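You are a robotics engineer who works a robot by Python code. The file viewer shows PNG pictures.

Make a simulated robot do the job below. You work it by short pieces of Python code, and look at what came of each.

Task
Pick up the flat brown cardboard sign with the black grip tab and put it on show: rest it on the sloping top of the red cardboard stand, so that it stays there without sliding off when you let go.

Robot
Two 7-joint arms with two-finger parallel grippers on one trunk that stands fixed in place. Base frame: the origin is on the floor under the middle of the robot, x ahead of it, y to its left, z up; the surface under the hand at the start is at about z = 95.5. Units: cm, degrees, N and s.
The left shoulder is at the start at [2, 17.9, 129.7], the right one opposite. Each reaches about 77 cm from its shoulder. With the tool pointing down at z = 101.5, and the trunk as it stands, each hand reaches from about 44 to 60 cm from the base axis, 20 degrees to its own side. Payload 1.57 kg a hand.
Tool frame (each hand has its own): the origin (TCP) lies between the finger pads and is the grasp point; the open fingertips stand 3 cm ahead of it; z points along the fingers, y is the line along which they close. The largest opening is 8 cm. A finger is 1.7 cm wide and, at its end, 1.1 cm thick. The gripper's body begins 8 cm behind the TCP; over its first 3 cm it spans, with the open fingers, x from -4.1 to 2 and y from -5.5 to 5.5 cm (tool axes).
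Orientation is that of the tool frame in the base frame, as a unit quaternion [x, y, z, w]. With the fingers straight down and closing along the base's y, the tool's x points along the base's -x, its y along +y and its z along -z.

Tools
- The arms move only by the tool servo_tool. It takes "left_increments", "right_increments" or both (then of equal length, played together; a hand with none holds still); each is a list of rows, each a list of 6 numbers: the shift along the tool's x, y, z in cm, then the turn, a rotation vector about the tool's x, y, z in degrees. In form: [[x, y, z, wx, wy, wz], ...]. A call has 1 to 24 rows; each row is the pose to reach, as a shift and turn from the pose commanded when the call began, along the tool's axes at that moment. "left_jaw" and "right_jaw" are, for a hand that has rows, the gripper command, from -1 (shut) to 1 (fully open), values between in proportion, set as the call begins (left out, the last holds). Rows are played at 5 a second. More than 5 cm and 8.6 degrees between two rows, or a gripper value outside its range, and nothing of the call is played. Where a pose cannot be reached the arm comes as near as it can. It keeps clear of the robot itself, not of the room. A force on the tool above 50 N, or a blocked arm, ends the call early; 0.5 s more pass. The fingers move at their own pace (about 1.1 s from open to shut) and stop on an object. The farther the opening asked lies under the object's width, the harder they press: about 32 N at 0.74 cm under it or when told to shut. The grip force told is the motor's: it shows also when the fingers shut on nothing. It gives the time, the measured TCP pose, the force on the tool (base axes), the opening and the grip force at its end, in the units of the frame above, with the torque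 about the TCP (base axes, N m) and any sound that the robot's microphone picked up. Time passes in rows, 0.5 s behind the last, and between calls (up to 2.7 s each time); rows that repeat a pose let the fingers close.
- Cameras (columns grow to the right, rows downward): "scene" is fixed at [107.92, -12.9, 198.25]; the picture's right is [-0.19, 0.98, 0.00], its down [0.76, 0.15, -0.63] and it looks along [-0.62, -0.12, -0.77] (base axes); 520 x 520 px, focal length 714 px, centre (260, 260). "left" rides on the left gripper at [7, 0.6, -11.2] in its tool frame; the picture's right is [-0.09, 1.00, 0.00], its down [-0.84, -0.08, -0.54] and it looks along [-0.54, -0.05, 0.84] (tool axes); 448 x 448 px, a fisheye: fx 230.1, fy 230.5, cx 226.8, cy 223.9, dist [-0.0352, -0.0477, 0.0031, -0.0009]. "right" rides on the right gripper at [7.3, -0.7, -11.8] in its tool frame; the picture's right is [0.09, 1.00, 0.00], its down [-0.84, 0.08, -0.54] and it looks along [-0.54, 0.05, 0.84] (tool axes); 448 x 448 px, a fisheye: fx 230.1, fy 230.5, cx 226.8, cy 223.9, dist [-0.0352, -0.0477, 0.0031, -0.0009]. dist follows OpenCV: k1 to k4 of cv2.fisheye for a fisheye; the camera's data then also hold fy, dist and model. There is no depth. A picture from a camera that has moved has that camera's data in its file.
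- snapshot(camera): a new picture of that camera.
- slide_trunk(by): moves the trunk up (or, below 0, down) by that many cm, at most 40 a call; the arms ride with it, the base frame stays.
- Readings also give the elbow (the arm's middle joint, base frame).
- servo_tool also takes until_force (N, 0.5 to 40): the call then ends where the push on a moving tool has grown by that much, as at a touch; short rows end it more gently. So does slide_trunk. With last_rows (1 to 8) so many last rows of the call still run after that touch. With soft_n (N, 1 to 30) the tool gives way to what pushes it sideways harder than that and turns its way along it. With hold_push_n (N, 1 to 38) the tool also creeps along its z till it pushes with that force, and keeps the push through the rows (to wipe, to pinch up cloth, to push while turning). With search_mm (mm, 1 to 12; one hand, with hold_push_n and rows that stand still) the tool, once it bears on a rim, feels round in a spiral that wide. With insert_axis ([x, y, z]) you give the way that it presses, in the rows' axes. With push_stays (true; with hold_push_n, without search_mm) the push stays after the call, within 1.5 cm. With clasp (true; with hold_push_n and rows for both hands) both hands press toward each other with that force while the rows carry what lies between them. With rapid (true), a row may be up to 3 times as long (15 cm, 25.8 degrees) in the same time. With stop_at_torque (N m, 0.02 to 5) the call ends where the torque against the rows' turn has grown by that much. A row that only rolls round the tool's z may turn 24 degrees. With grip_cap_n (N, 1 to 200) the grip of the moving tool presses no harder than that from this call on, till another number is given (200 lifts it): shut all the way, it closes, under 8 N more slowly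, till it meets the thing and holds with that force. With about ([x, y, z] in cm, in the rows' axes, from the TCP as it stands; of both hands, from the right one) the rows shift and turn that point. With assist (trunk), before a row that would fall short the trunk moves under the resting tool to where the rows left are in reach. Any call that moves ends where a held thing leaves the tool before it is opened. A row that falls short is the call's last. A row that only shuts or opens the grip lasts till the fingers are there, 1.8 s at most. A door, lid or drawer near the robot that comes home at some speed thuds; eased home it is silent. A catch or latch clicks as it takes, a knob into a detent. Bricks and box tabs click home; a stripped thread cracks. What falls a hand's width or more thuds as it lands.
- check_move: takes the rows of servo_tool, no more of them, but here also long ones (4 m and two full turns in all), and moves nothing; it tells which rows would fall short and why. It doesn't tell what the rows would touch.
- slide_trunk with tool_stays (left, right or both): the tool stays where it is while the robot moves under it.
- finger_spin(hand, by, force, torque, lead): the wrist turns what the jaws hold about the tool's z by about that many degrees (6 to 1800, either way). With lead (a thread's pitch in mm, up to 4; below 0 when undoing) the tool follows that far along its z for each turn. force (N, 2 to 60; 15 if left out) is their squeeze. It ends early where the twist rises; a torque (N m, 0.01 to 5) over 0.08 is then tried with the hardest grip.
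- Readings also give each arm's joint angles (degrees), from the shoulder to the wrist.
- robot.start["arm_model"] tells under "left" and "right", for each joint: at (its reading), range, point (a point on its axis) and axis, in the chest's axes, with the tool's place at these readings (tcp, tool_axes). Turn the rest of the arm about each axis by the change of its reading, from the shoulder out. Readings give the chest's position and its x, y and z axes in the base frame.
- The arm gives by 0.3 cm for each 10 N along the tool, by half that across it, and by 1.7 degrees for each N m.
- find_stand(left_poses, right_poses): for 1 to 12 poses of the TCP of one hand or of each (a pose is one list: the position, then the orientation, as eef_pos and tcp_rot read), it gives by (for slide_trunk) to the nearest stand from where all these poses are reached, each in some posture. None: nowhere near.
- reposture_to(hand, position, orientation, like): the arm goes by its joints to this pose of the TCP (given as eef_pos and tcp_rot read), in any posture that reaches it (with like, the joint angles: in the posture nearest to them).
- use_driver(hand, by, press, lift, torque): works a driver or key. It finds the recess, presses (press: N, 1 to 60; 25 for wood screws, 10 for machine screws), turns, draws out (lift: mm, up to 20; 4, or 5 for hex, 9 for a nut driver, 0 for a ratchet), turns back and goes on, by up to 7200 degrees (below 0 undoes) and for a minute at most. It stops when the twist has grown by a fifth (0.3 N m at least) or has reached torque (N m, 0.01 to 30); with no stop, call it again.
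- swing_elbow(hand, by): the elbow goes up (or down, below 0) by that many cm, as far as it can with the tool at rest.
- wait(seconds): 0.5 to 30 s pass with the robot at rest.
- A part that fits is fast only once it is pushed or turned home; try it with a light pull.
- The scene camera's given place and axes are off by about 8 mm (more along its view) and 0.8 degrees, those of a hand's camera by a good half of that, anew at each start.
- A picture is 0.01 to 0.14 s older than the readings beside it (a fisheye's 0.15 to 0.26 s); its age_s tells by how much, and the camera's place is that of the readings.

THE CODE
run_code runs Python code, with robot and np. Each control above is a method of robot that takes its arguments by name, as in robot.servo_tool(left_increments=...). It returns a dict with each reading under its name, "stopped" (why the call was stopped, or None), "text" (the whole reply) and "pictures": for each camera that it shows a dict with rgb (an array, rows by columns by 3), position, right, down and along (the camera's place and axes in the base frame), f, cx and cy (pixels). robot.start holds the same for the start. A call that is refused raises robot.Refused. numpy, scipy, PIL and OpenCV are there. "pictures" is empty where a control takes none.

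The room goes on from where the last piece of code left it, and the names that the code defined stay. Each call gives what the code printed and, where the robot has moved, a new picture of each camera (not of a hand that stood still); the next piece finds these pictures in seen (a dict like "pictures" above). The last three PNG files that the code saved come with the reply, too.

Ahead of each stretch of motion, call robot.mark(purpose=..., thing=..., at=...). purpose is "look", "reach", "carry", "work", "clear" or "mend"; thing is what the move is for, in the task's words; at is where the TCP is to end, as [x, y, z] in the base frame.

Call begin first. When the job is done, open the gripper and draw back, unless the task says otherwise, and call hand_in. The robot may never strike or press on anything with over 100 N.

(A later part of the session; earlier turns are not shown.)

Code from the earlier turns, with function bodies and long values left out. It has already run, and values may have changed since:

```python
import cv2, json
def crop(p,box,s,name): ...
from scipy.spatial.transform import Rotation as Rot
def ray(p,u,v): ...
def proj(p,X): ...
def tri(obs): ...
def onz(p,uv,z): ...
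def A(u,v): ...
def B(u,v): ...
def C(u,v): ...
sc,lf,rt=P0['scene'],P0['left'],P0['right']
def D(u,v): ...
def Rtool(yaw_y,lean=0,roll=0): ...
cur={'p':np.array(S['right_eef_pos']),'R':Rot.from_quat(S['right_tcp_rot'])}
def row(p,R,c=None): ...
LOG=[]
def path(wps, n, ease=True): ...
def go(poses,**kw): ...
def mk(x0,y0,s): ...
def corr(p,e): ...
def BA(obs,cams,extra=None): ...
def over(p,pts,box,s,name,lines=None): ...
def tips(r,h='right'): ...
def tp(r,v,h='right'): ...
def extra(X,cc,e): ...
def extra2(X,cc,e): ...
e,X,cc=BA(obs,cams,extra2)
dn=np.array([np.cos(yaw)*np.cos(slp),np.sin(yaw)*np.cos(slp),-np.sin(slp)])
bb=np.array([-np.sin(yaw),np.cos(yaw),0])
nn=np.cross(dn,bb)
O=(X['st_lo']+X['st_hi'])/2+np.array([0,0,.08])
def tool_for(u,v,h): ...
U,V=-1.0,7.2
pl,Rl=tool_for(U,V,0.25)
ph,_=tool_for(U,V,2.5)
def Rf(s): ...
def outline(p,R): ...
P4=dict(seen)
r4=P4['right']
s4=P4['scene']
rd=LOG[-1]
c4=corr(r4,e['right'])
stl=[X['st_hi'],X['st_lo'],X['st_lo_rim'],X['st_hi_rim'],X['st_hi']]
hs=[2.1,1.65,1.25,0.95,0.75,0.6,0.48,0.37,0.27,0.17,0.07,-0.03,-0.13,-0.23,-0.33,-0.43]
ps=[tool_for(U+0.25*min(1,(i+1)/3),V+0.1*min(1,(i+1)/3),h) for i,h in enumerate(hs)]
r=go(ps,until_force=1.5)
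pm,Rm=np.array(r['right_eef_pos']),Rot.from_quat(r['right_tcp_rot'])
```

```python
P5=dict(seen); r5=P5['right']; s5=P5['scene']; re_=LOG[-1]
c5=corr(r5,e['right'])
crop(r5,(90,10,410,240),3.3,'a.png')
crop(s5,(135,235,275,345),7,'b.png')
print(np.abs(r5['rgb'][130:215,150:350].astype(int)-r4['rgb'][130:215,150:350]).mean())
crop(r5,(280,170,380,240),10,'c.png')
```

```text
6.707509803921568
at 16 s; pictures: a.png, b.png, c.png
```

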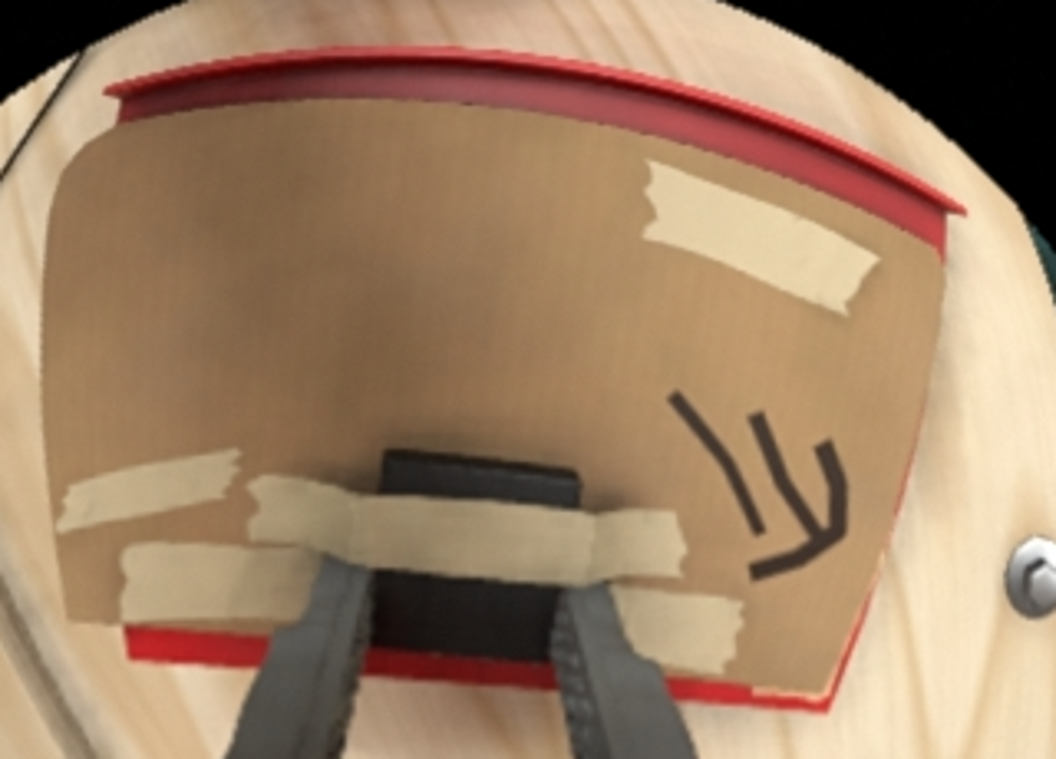

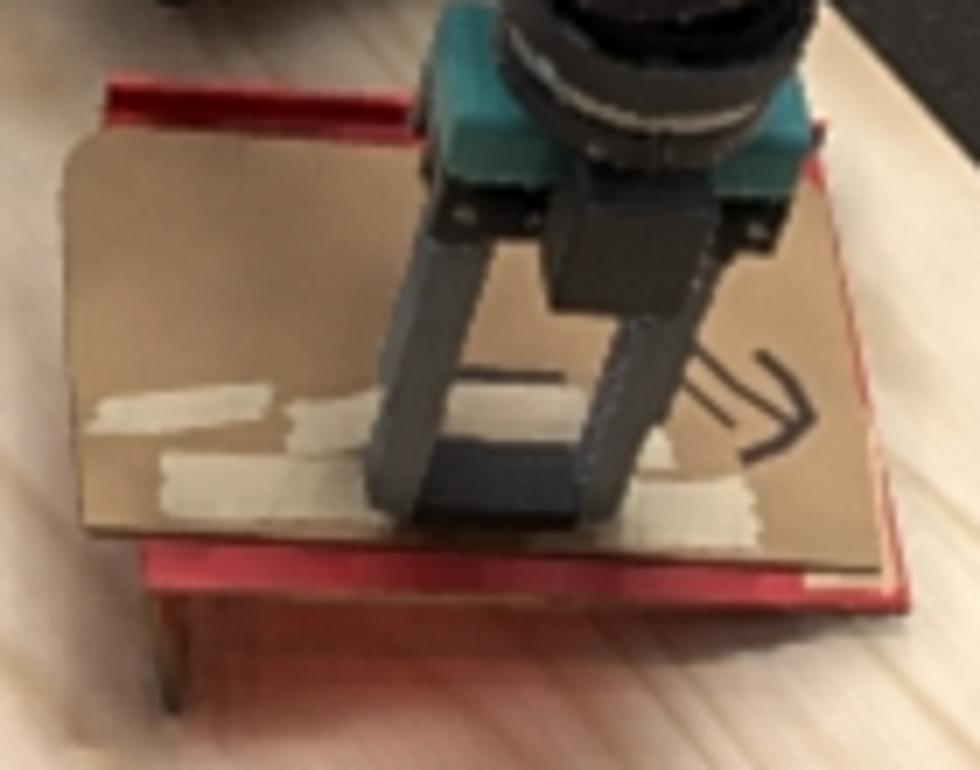

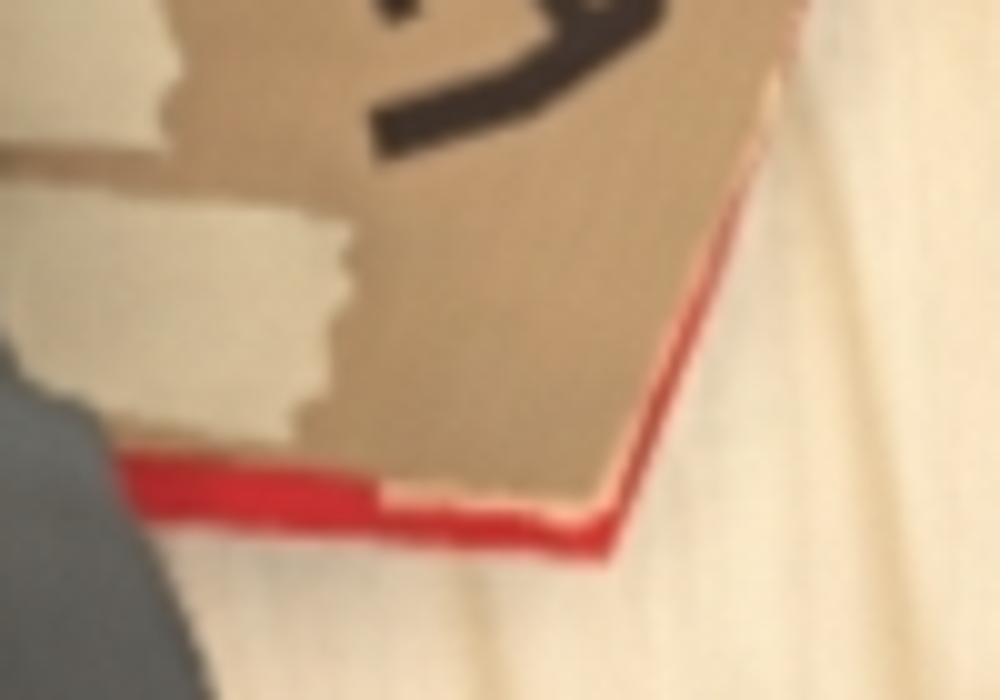

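```python
up=cur['p']+nn*4+np.array([0,0,8.0])
robot.mark(purpose='clear',thing='brown cardboard sign on the red stand',at=up.tolist())
r=robot.servo_tool(right_increments=[[0,0,0,0,0,0]],right_jaw=0.45); LOG.append(r)
print(r['right_grip_width'],r['right_contact_force'],r['stopped'])
if r['right_grip_width']>5:
    ps=path([(cur['p']+nn*3,cur['R']),(up,cur['R'])],7)
    r=go(ps,right_jaw=1)
```

```text
5.81 [0.2, 0.0, -0.4] None
time: 18.6
left_eef_pos: [39.56, -6.3, 123.86]
left_tcp_rot: [-0.001, 1.0, 0.001, 0.0]
left_contact_force: [0.1, 0.4, 0.3]
left_wrist_torque: [-0.02, 0.01, 0.02]
left_grip_width: 8.0
left_finger_force: 0.0
left_joint angles: [95.6, 4.1, -69.8, 79.2, 91.9, -111.2, 76.6]
left_elbow: [31.07, 17.27, 135.08]
right_eef_pos: [37.87, -33.39, 113.84]
right_tcp_rot: [-0.17, 0.976, -0.132, 0.041]
right_contact_force: [0.2, 0.0, -1.0]
right_wrist_torque: [-0.01, 0.04, 0.03]
right_grip_width: 8.0
right_finger_force: 0.0
right_joint angles: [82.0, 71.1, -74.8, 114.8, 75.3, -102.0, 20.9]
right_elbow: [14.09, -44.48, 130.43]
right joints allow a turn about the tool's z of: [150.0, -190.0]
trunk travel left (down, up): [-36.5, 20.5]
chest position: [-0.01, 0.05, 131.3]
chest axes: [[1.0, 0.0, 0.0], [0.0, 1.0, 0.0], [0.0, 0.0, 1.0]]
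at 19 s; pictures: scene, right
```

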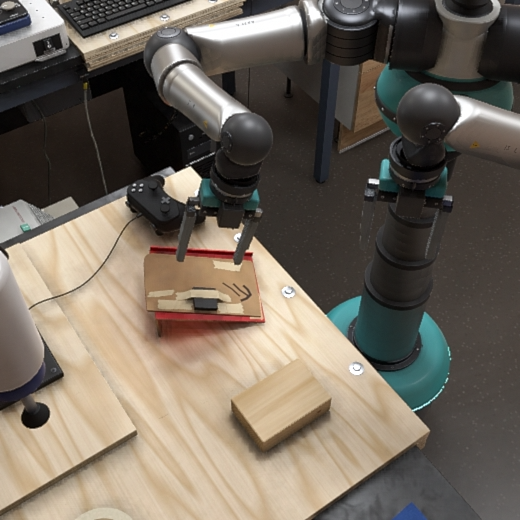

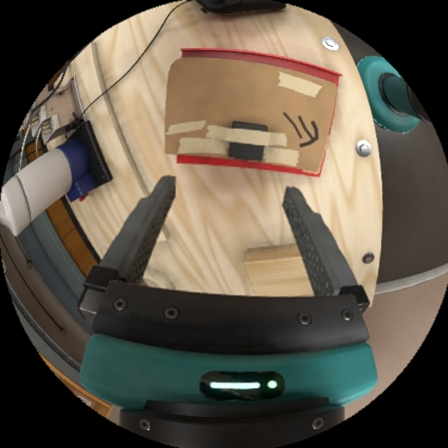

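```python
P6=dict(seen)
w_=robot.wait(seconds=4)
r7=robot.snapshot(camera='right')['pictures']['right']; s7=robot.snapshot(camera='scene')['pictures']['scene']
def shift(a,b,box):
    x0,y0,x1,y1=box
    ga=cv2.cvtColor(a['rgb'][y0:y1,x0:x1],cv2.COLOR_RGB2GRAY).astype(np.float32); gb=cv2.cvtColor(b['rgb'][y0:y1,x0:x1],cv2.COLOR_RGB2GRAY).astype(np.float32)
    W=np.eye(2,3,dtype=np.float32); _,W=cv2.findTransformECC(ga,gb,W,cv2.MOTION_TRANSLATION); return W[:,2].round(2)
print('sign, hand cam',shift(P6['right'],r7,(185,70,325,150)))
print('sign, scene',shift(P6['scene'],s7,(150,275,255,308)))
print('stand vs start',shift(sc,s7,(152,318,270,340)))
print('pad vs start',shift(sc,s7,(125,175,175,230)))
crop(r7,(150,30,360,190),5,'a.png'); crop(s7,(130,220,390,480),4,'b.png')
```

```text
sign, hand cam [ 0.08 -0.3 ]
sign, scene [-0.01  0.  ]
stand vs start [-0.25 -0.08]
pad vs start [-0.26  0.01]
at 23 s; pictures: scene, a.png, b.png
```

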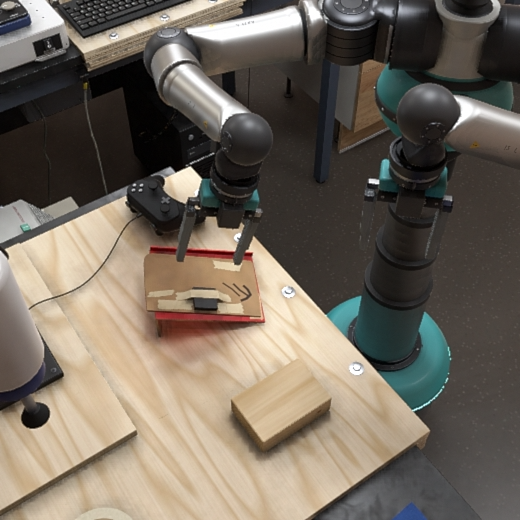

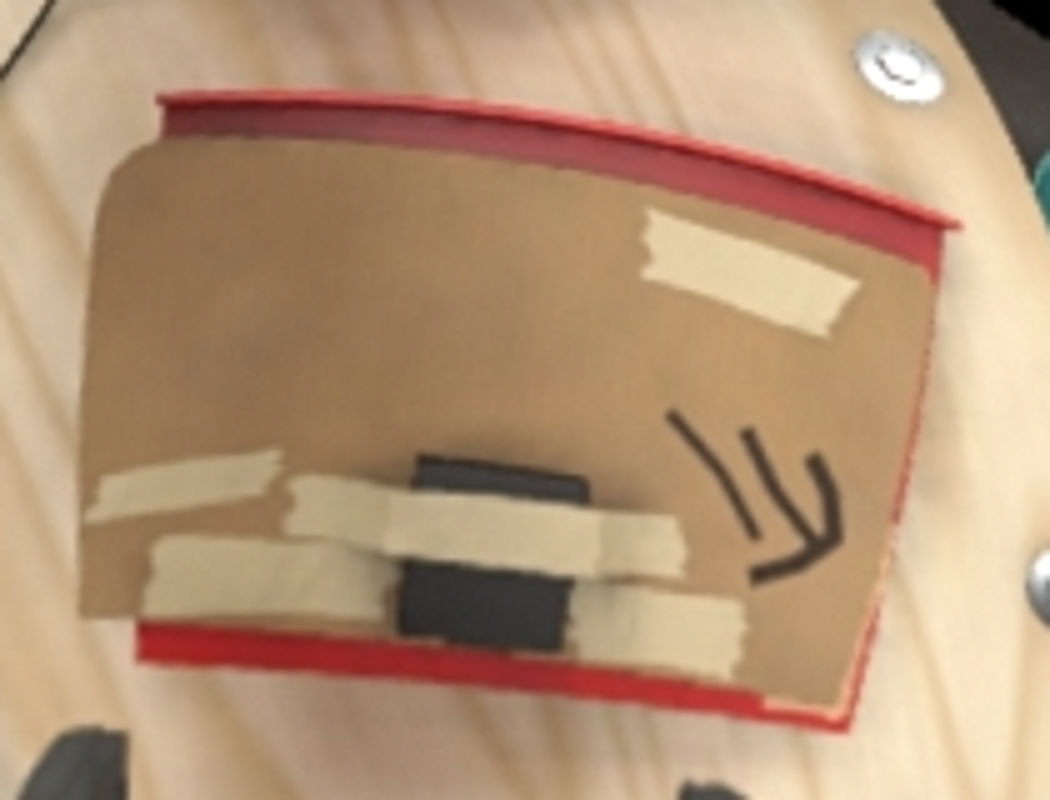

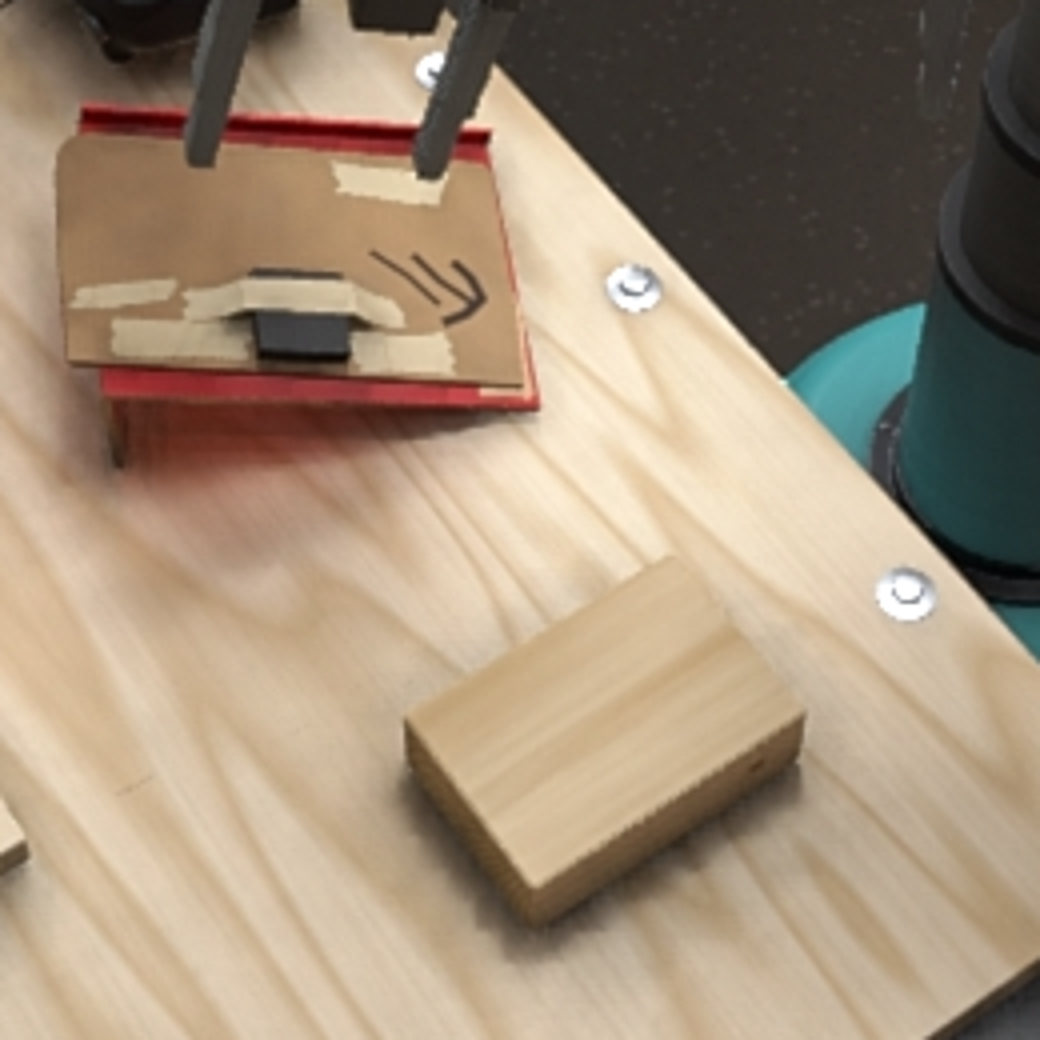

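Request:
hand_in()

```text
Handed in.
```

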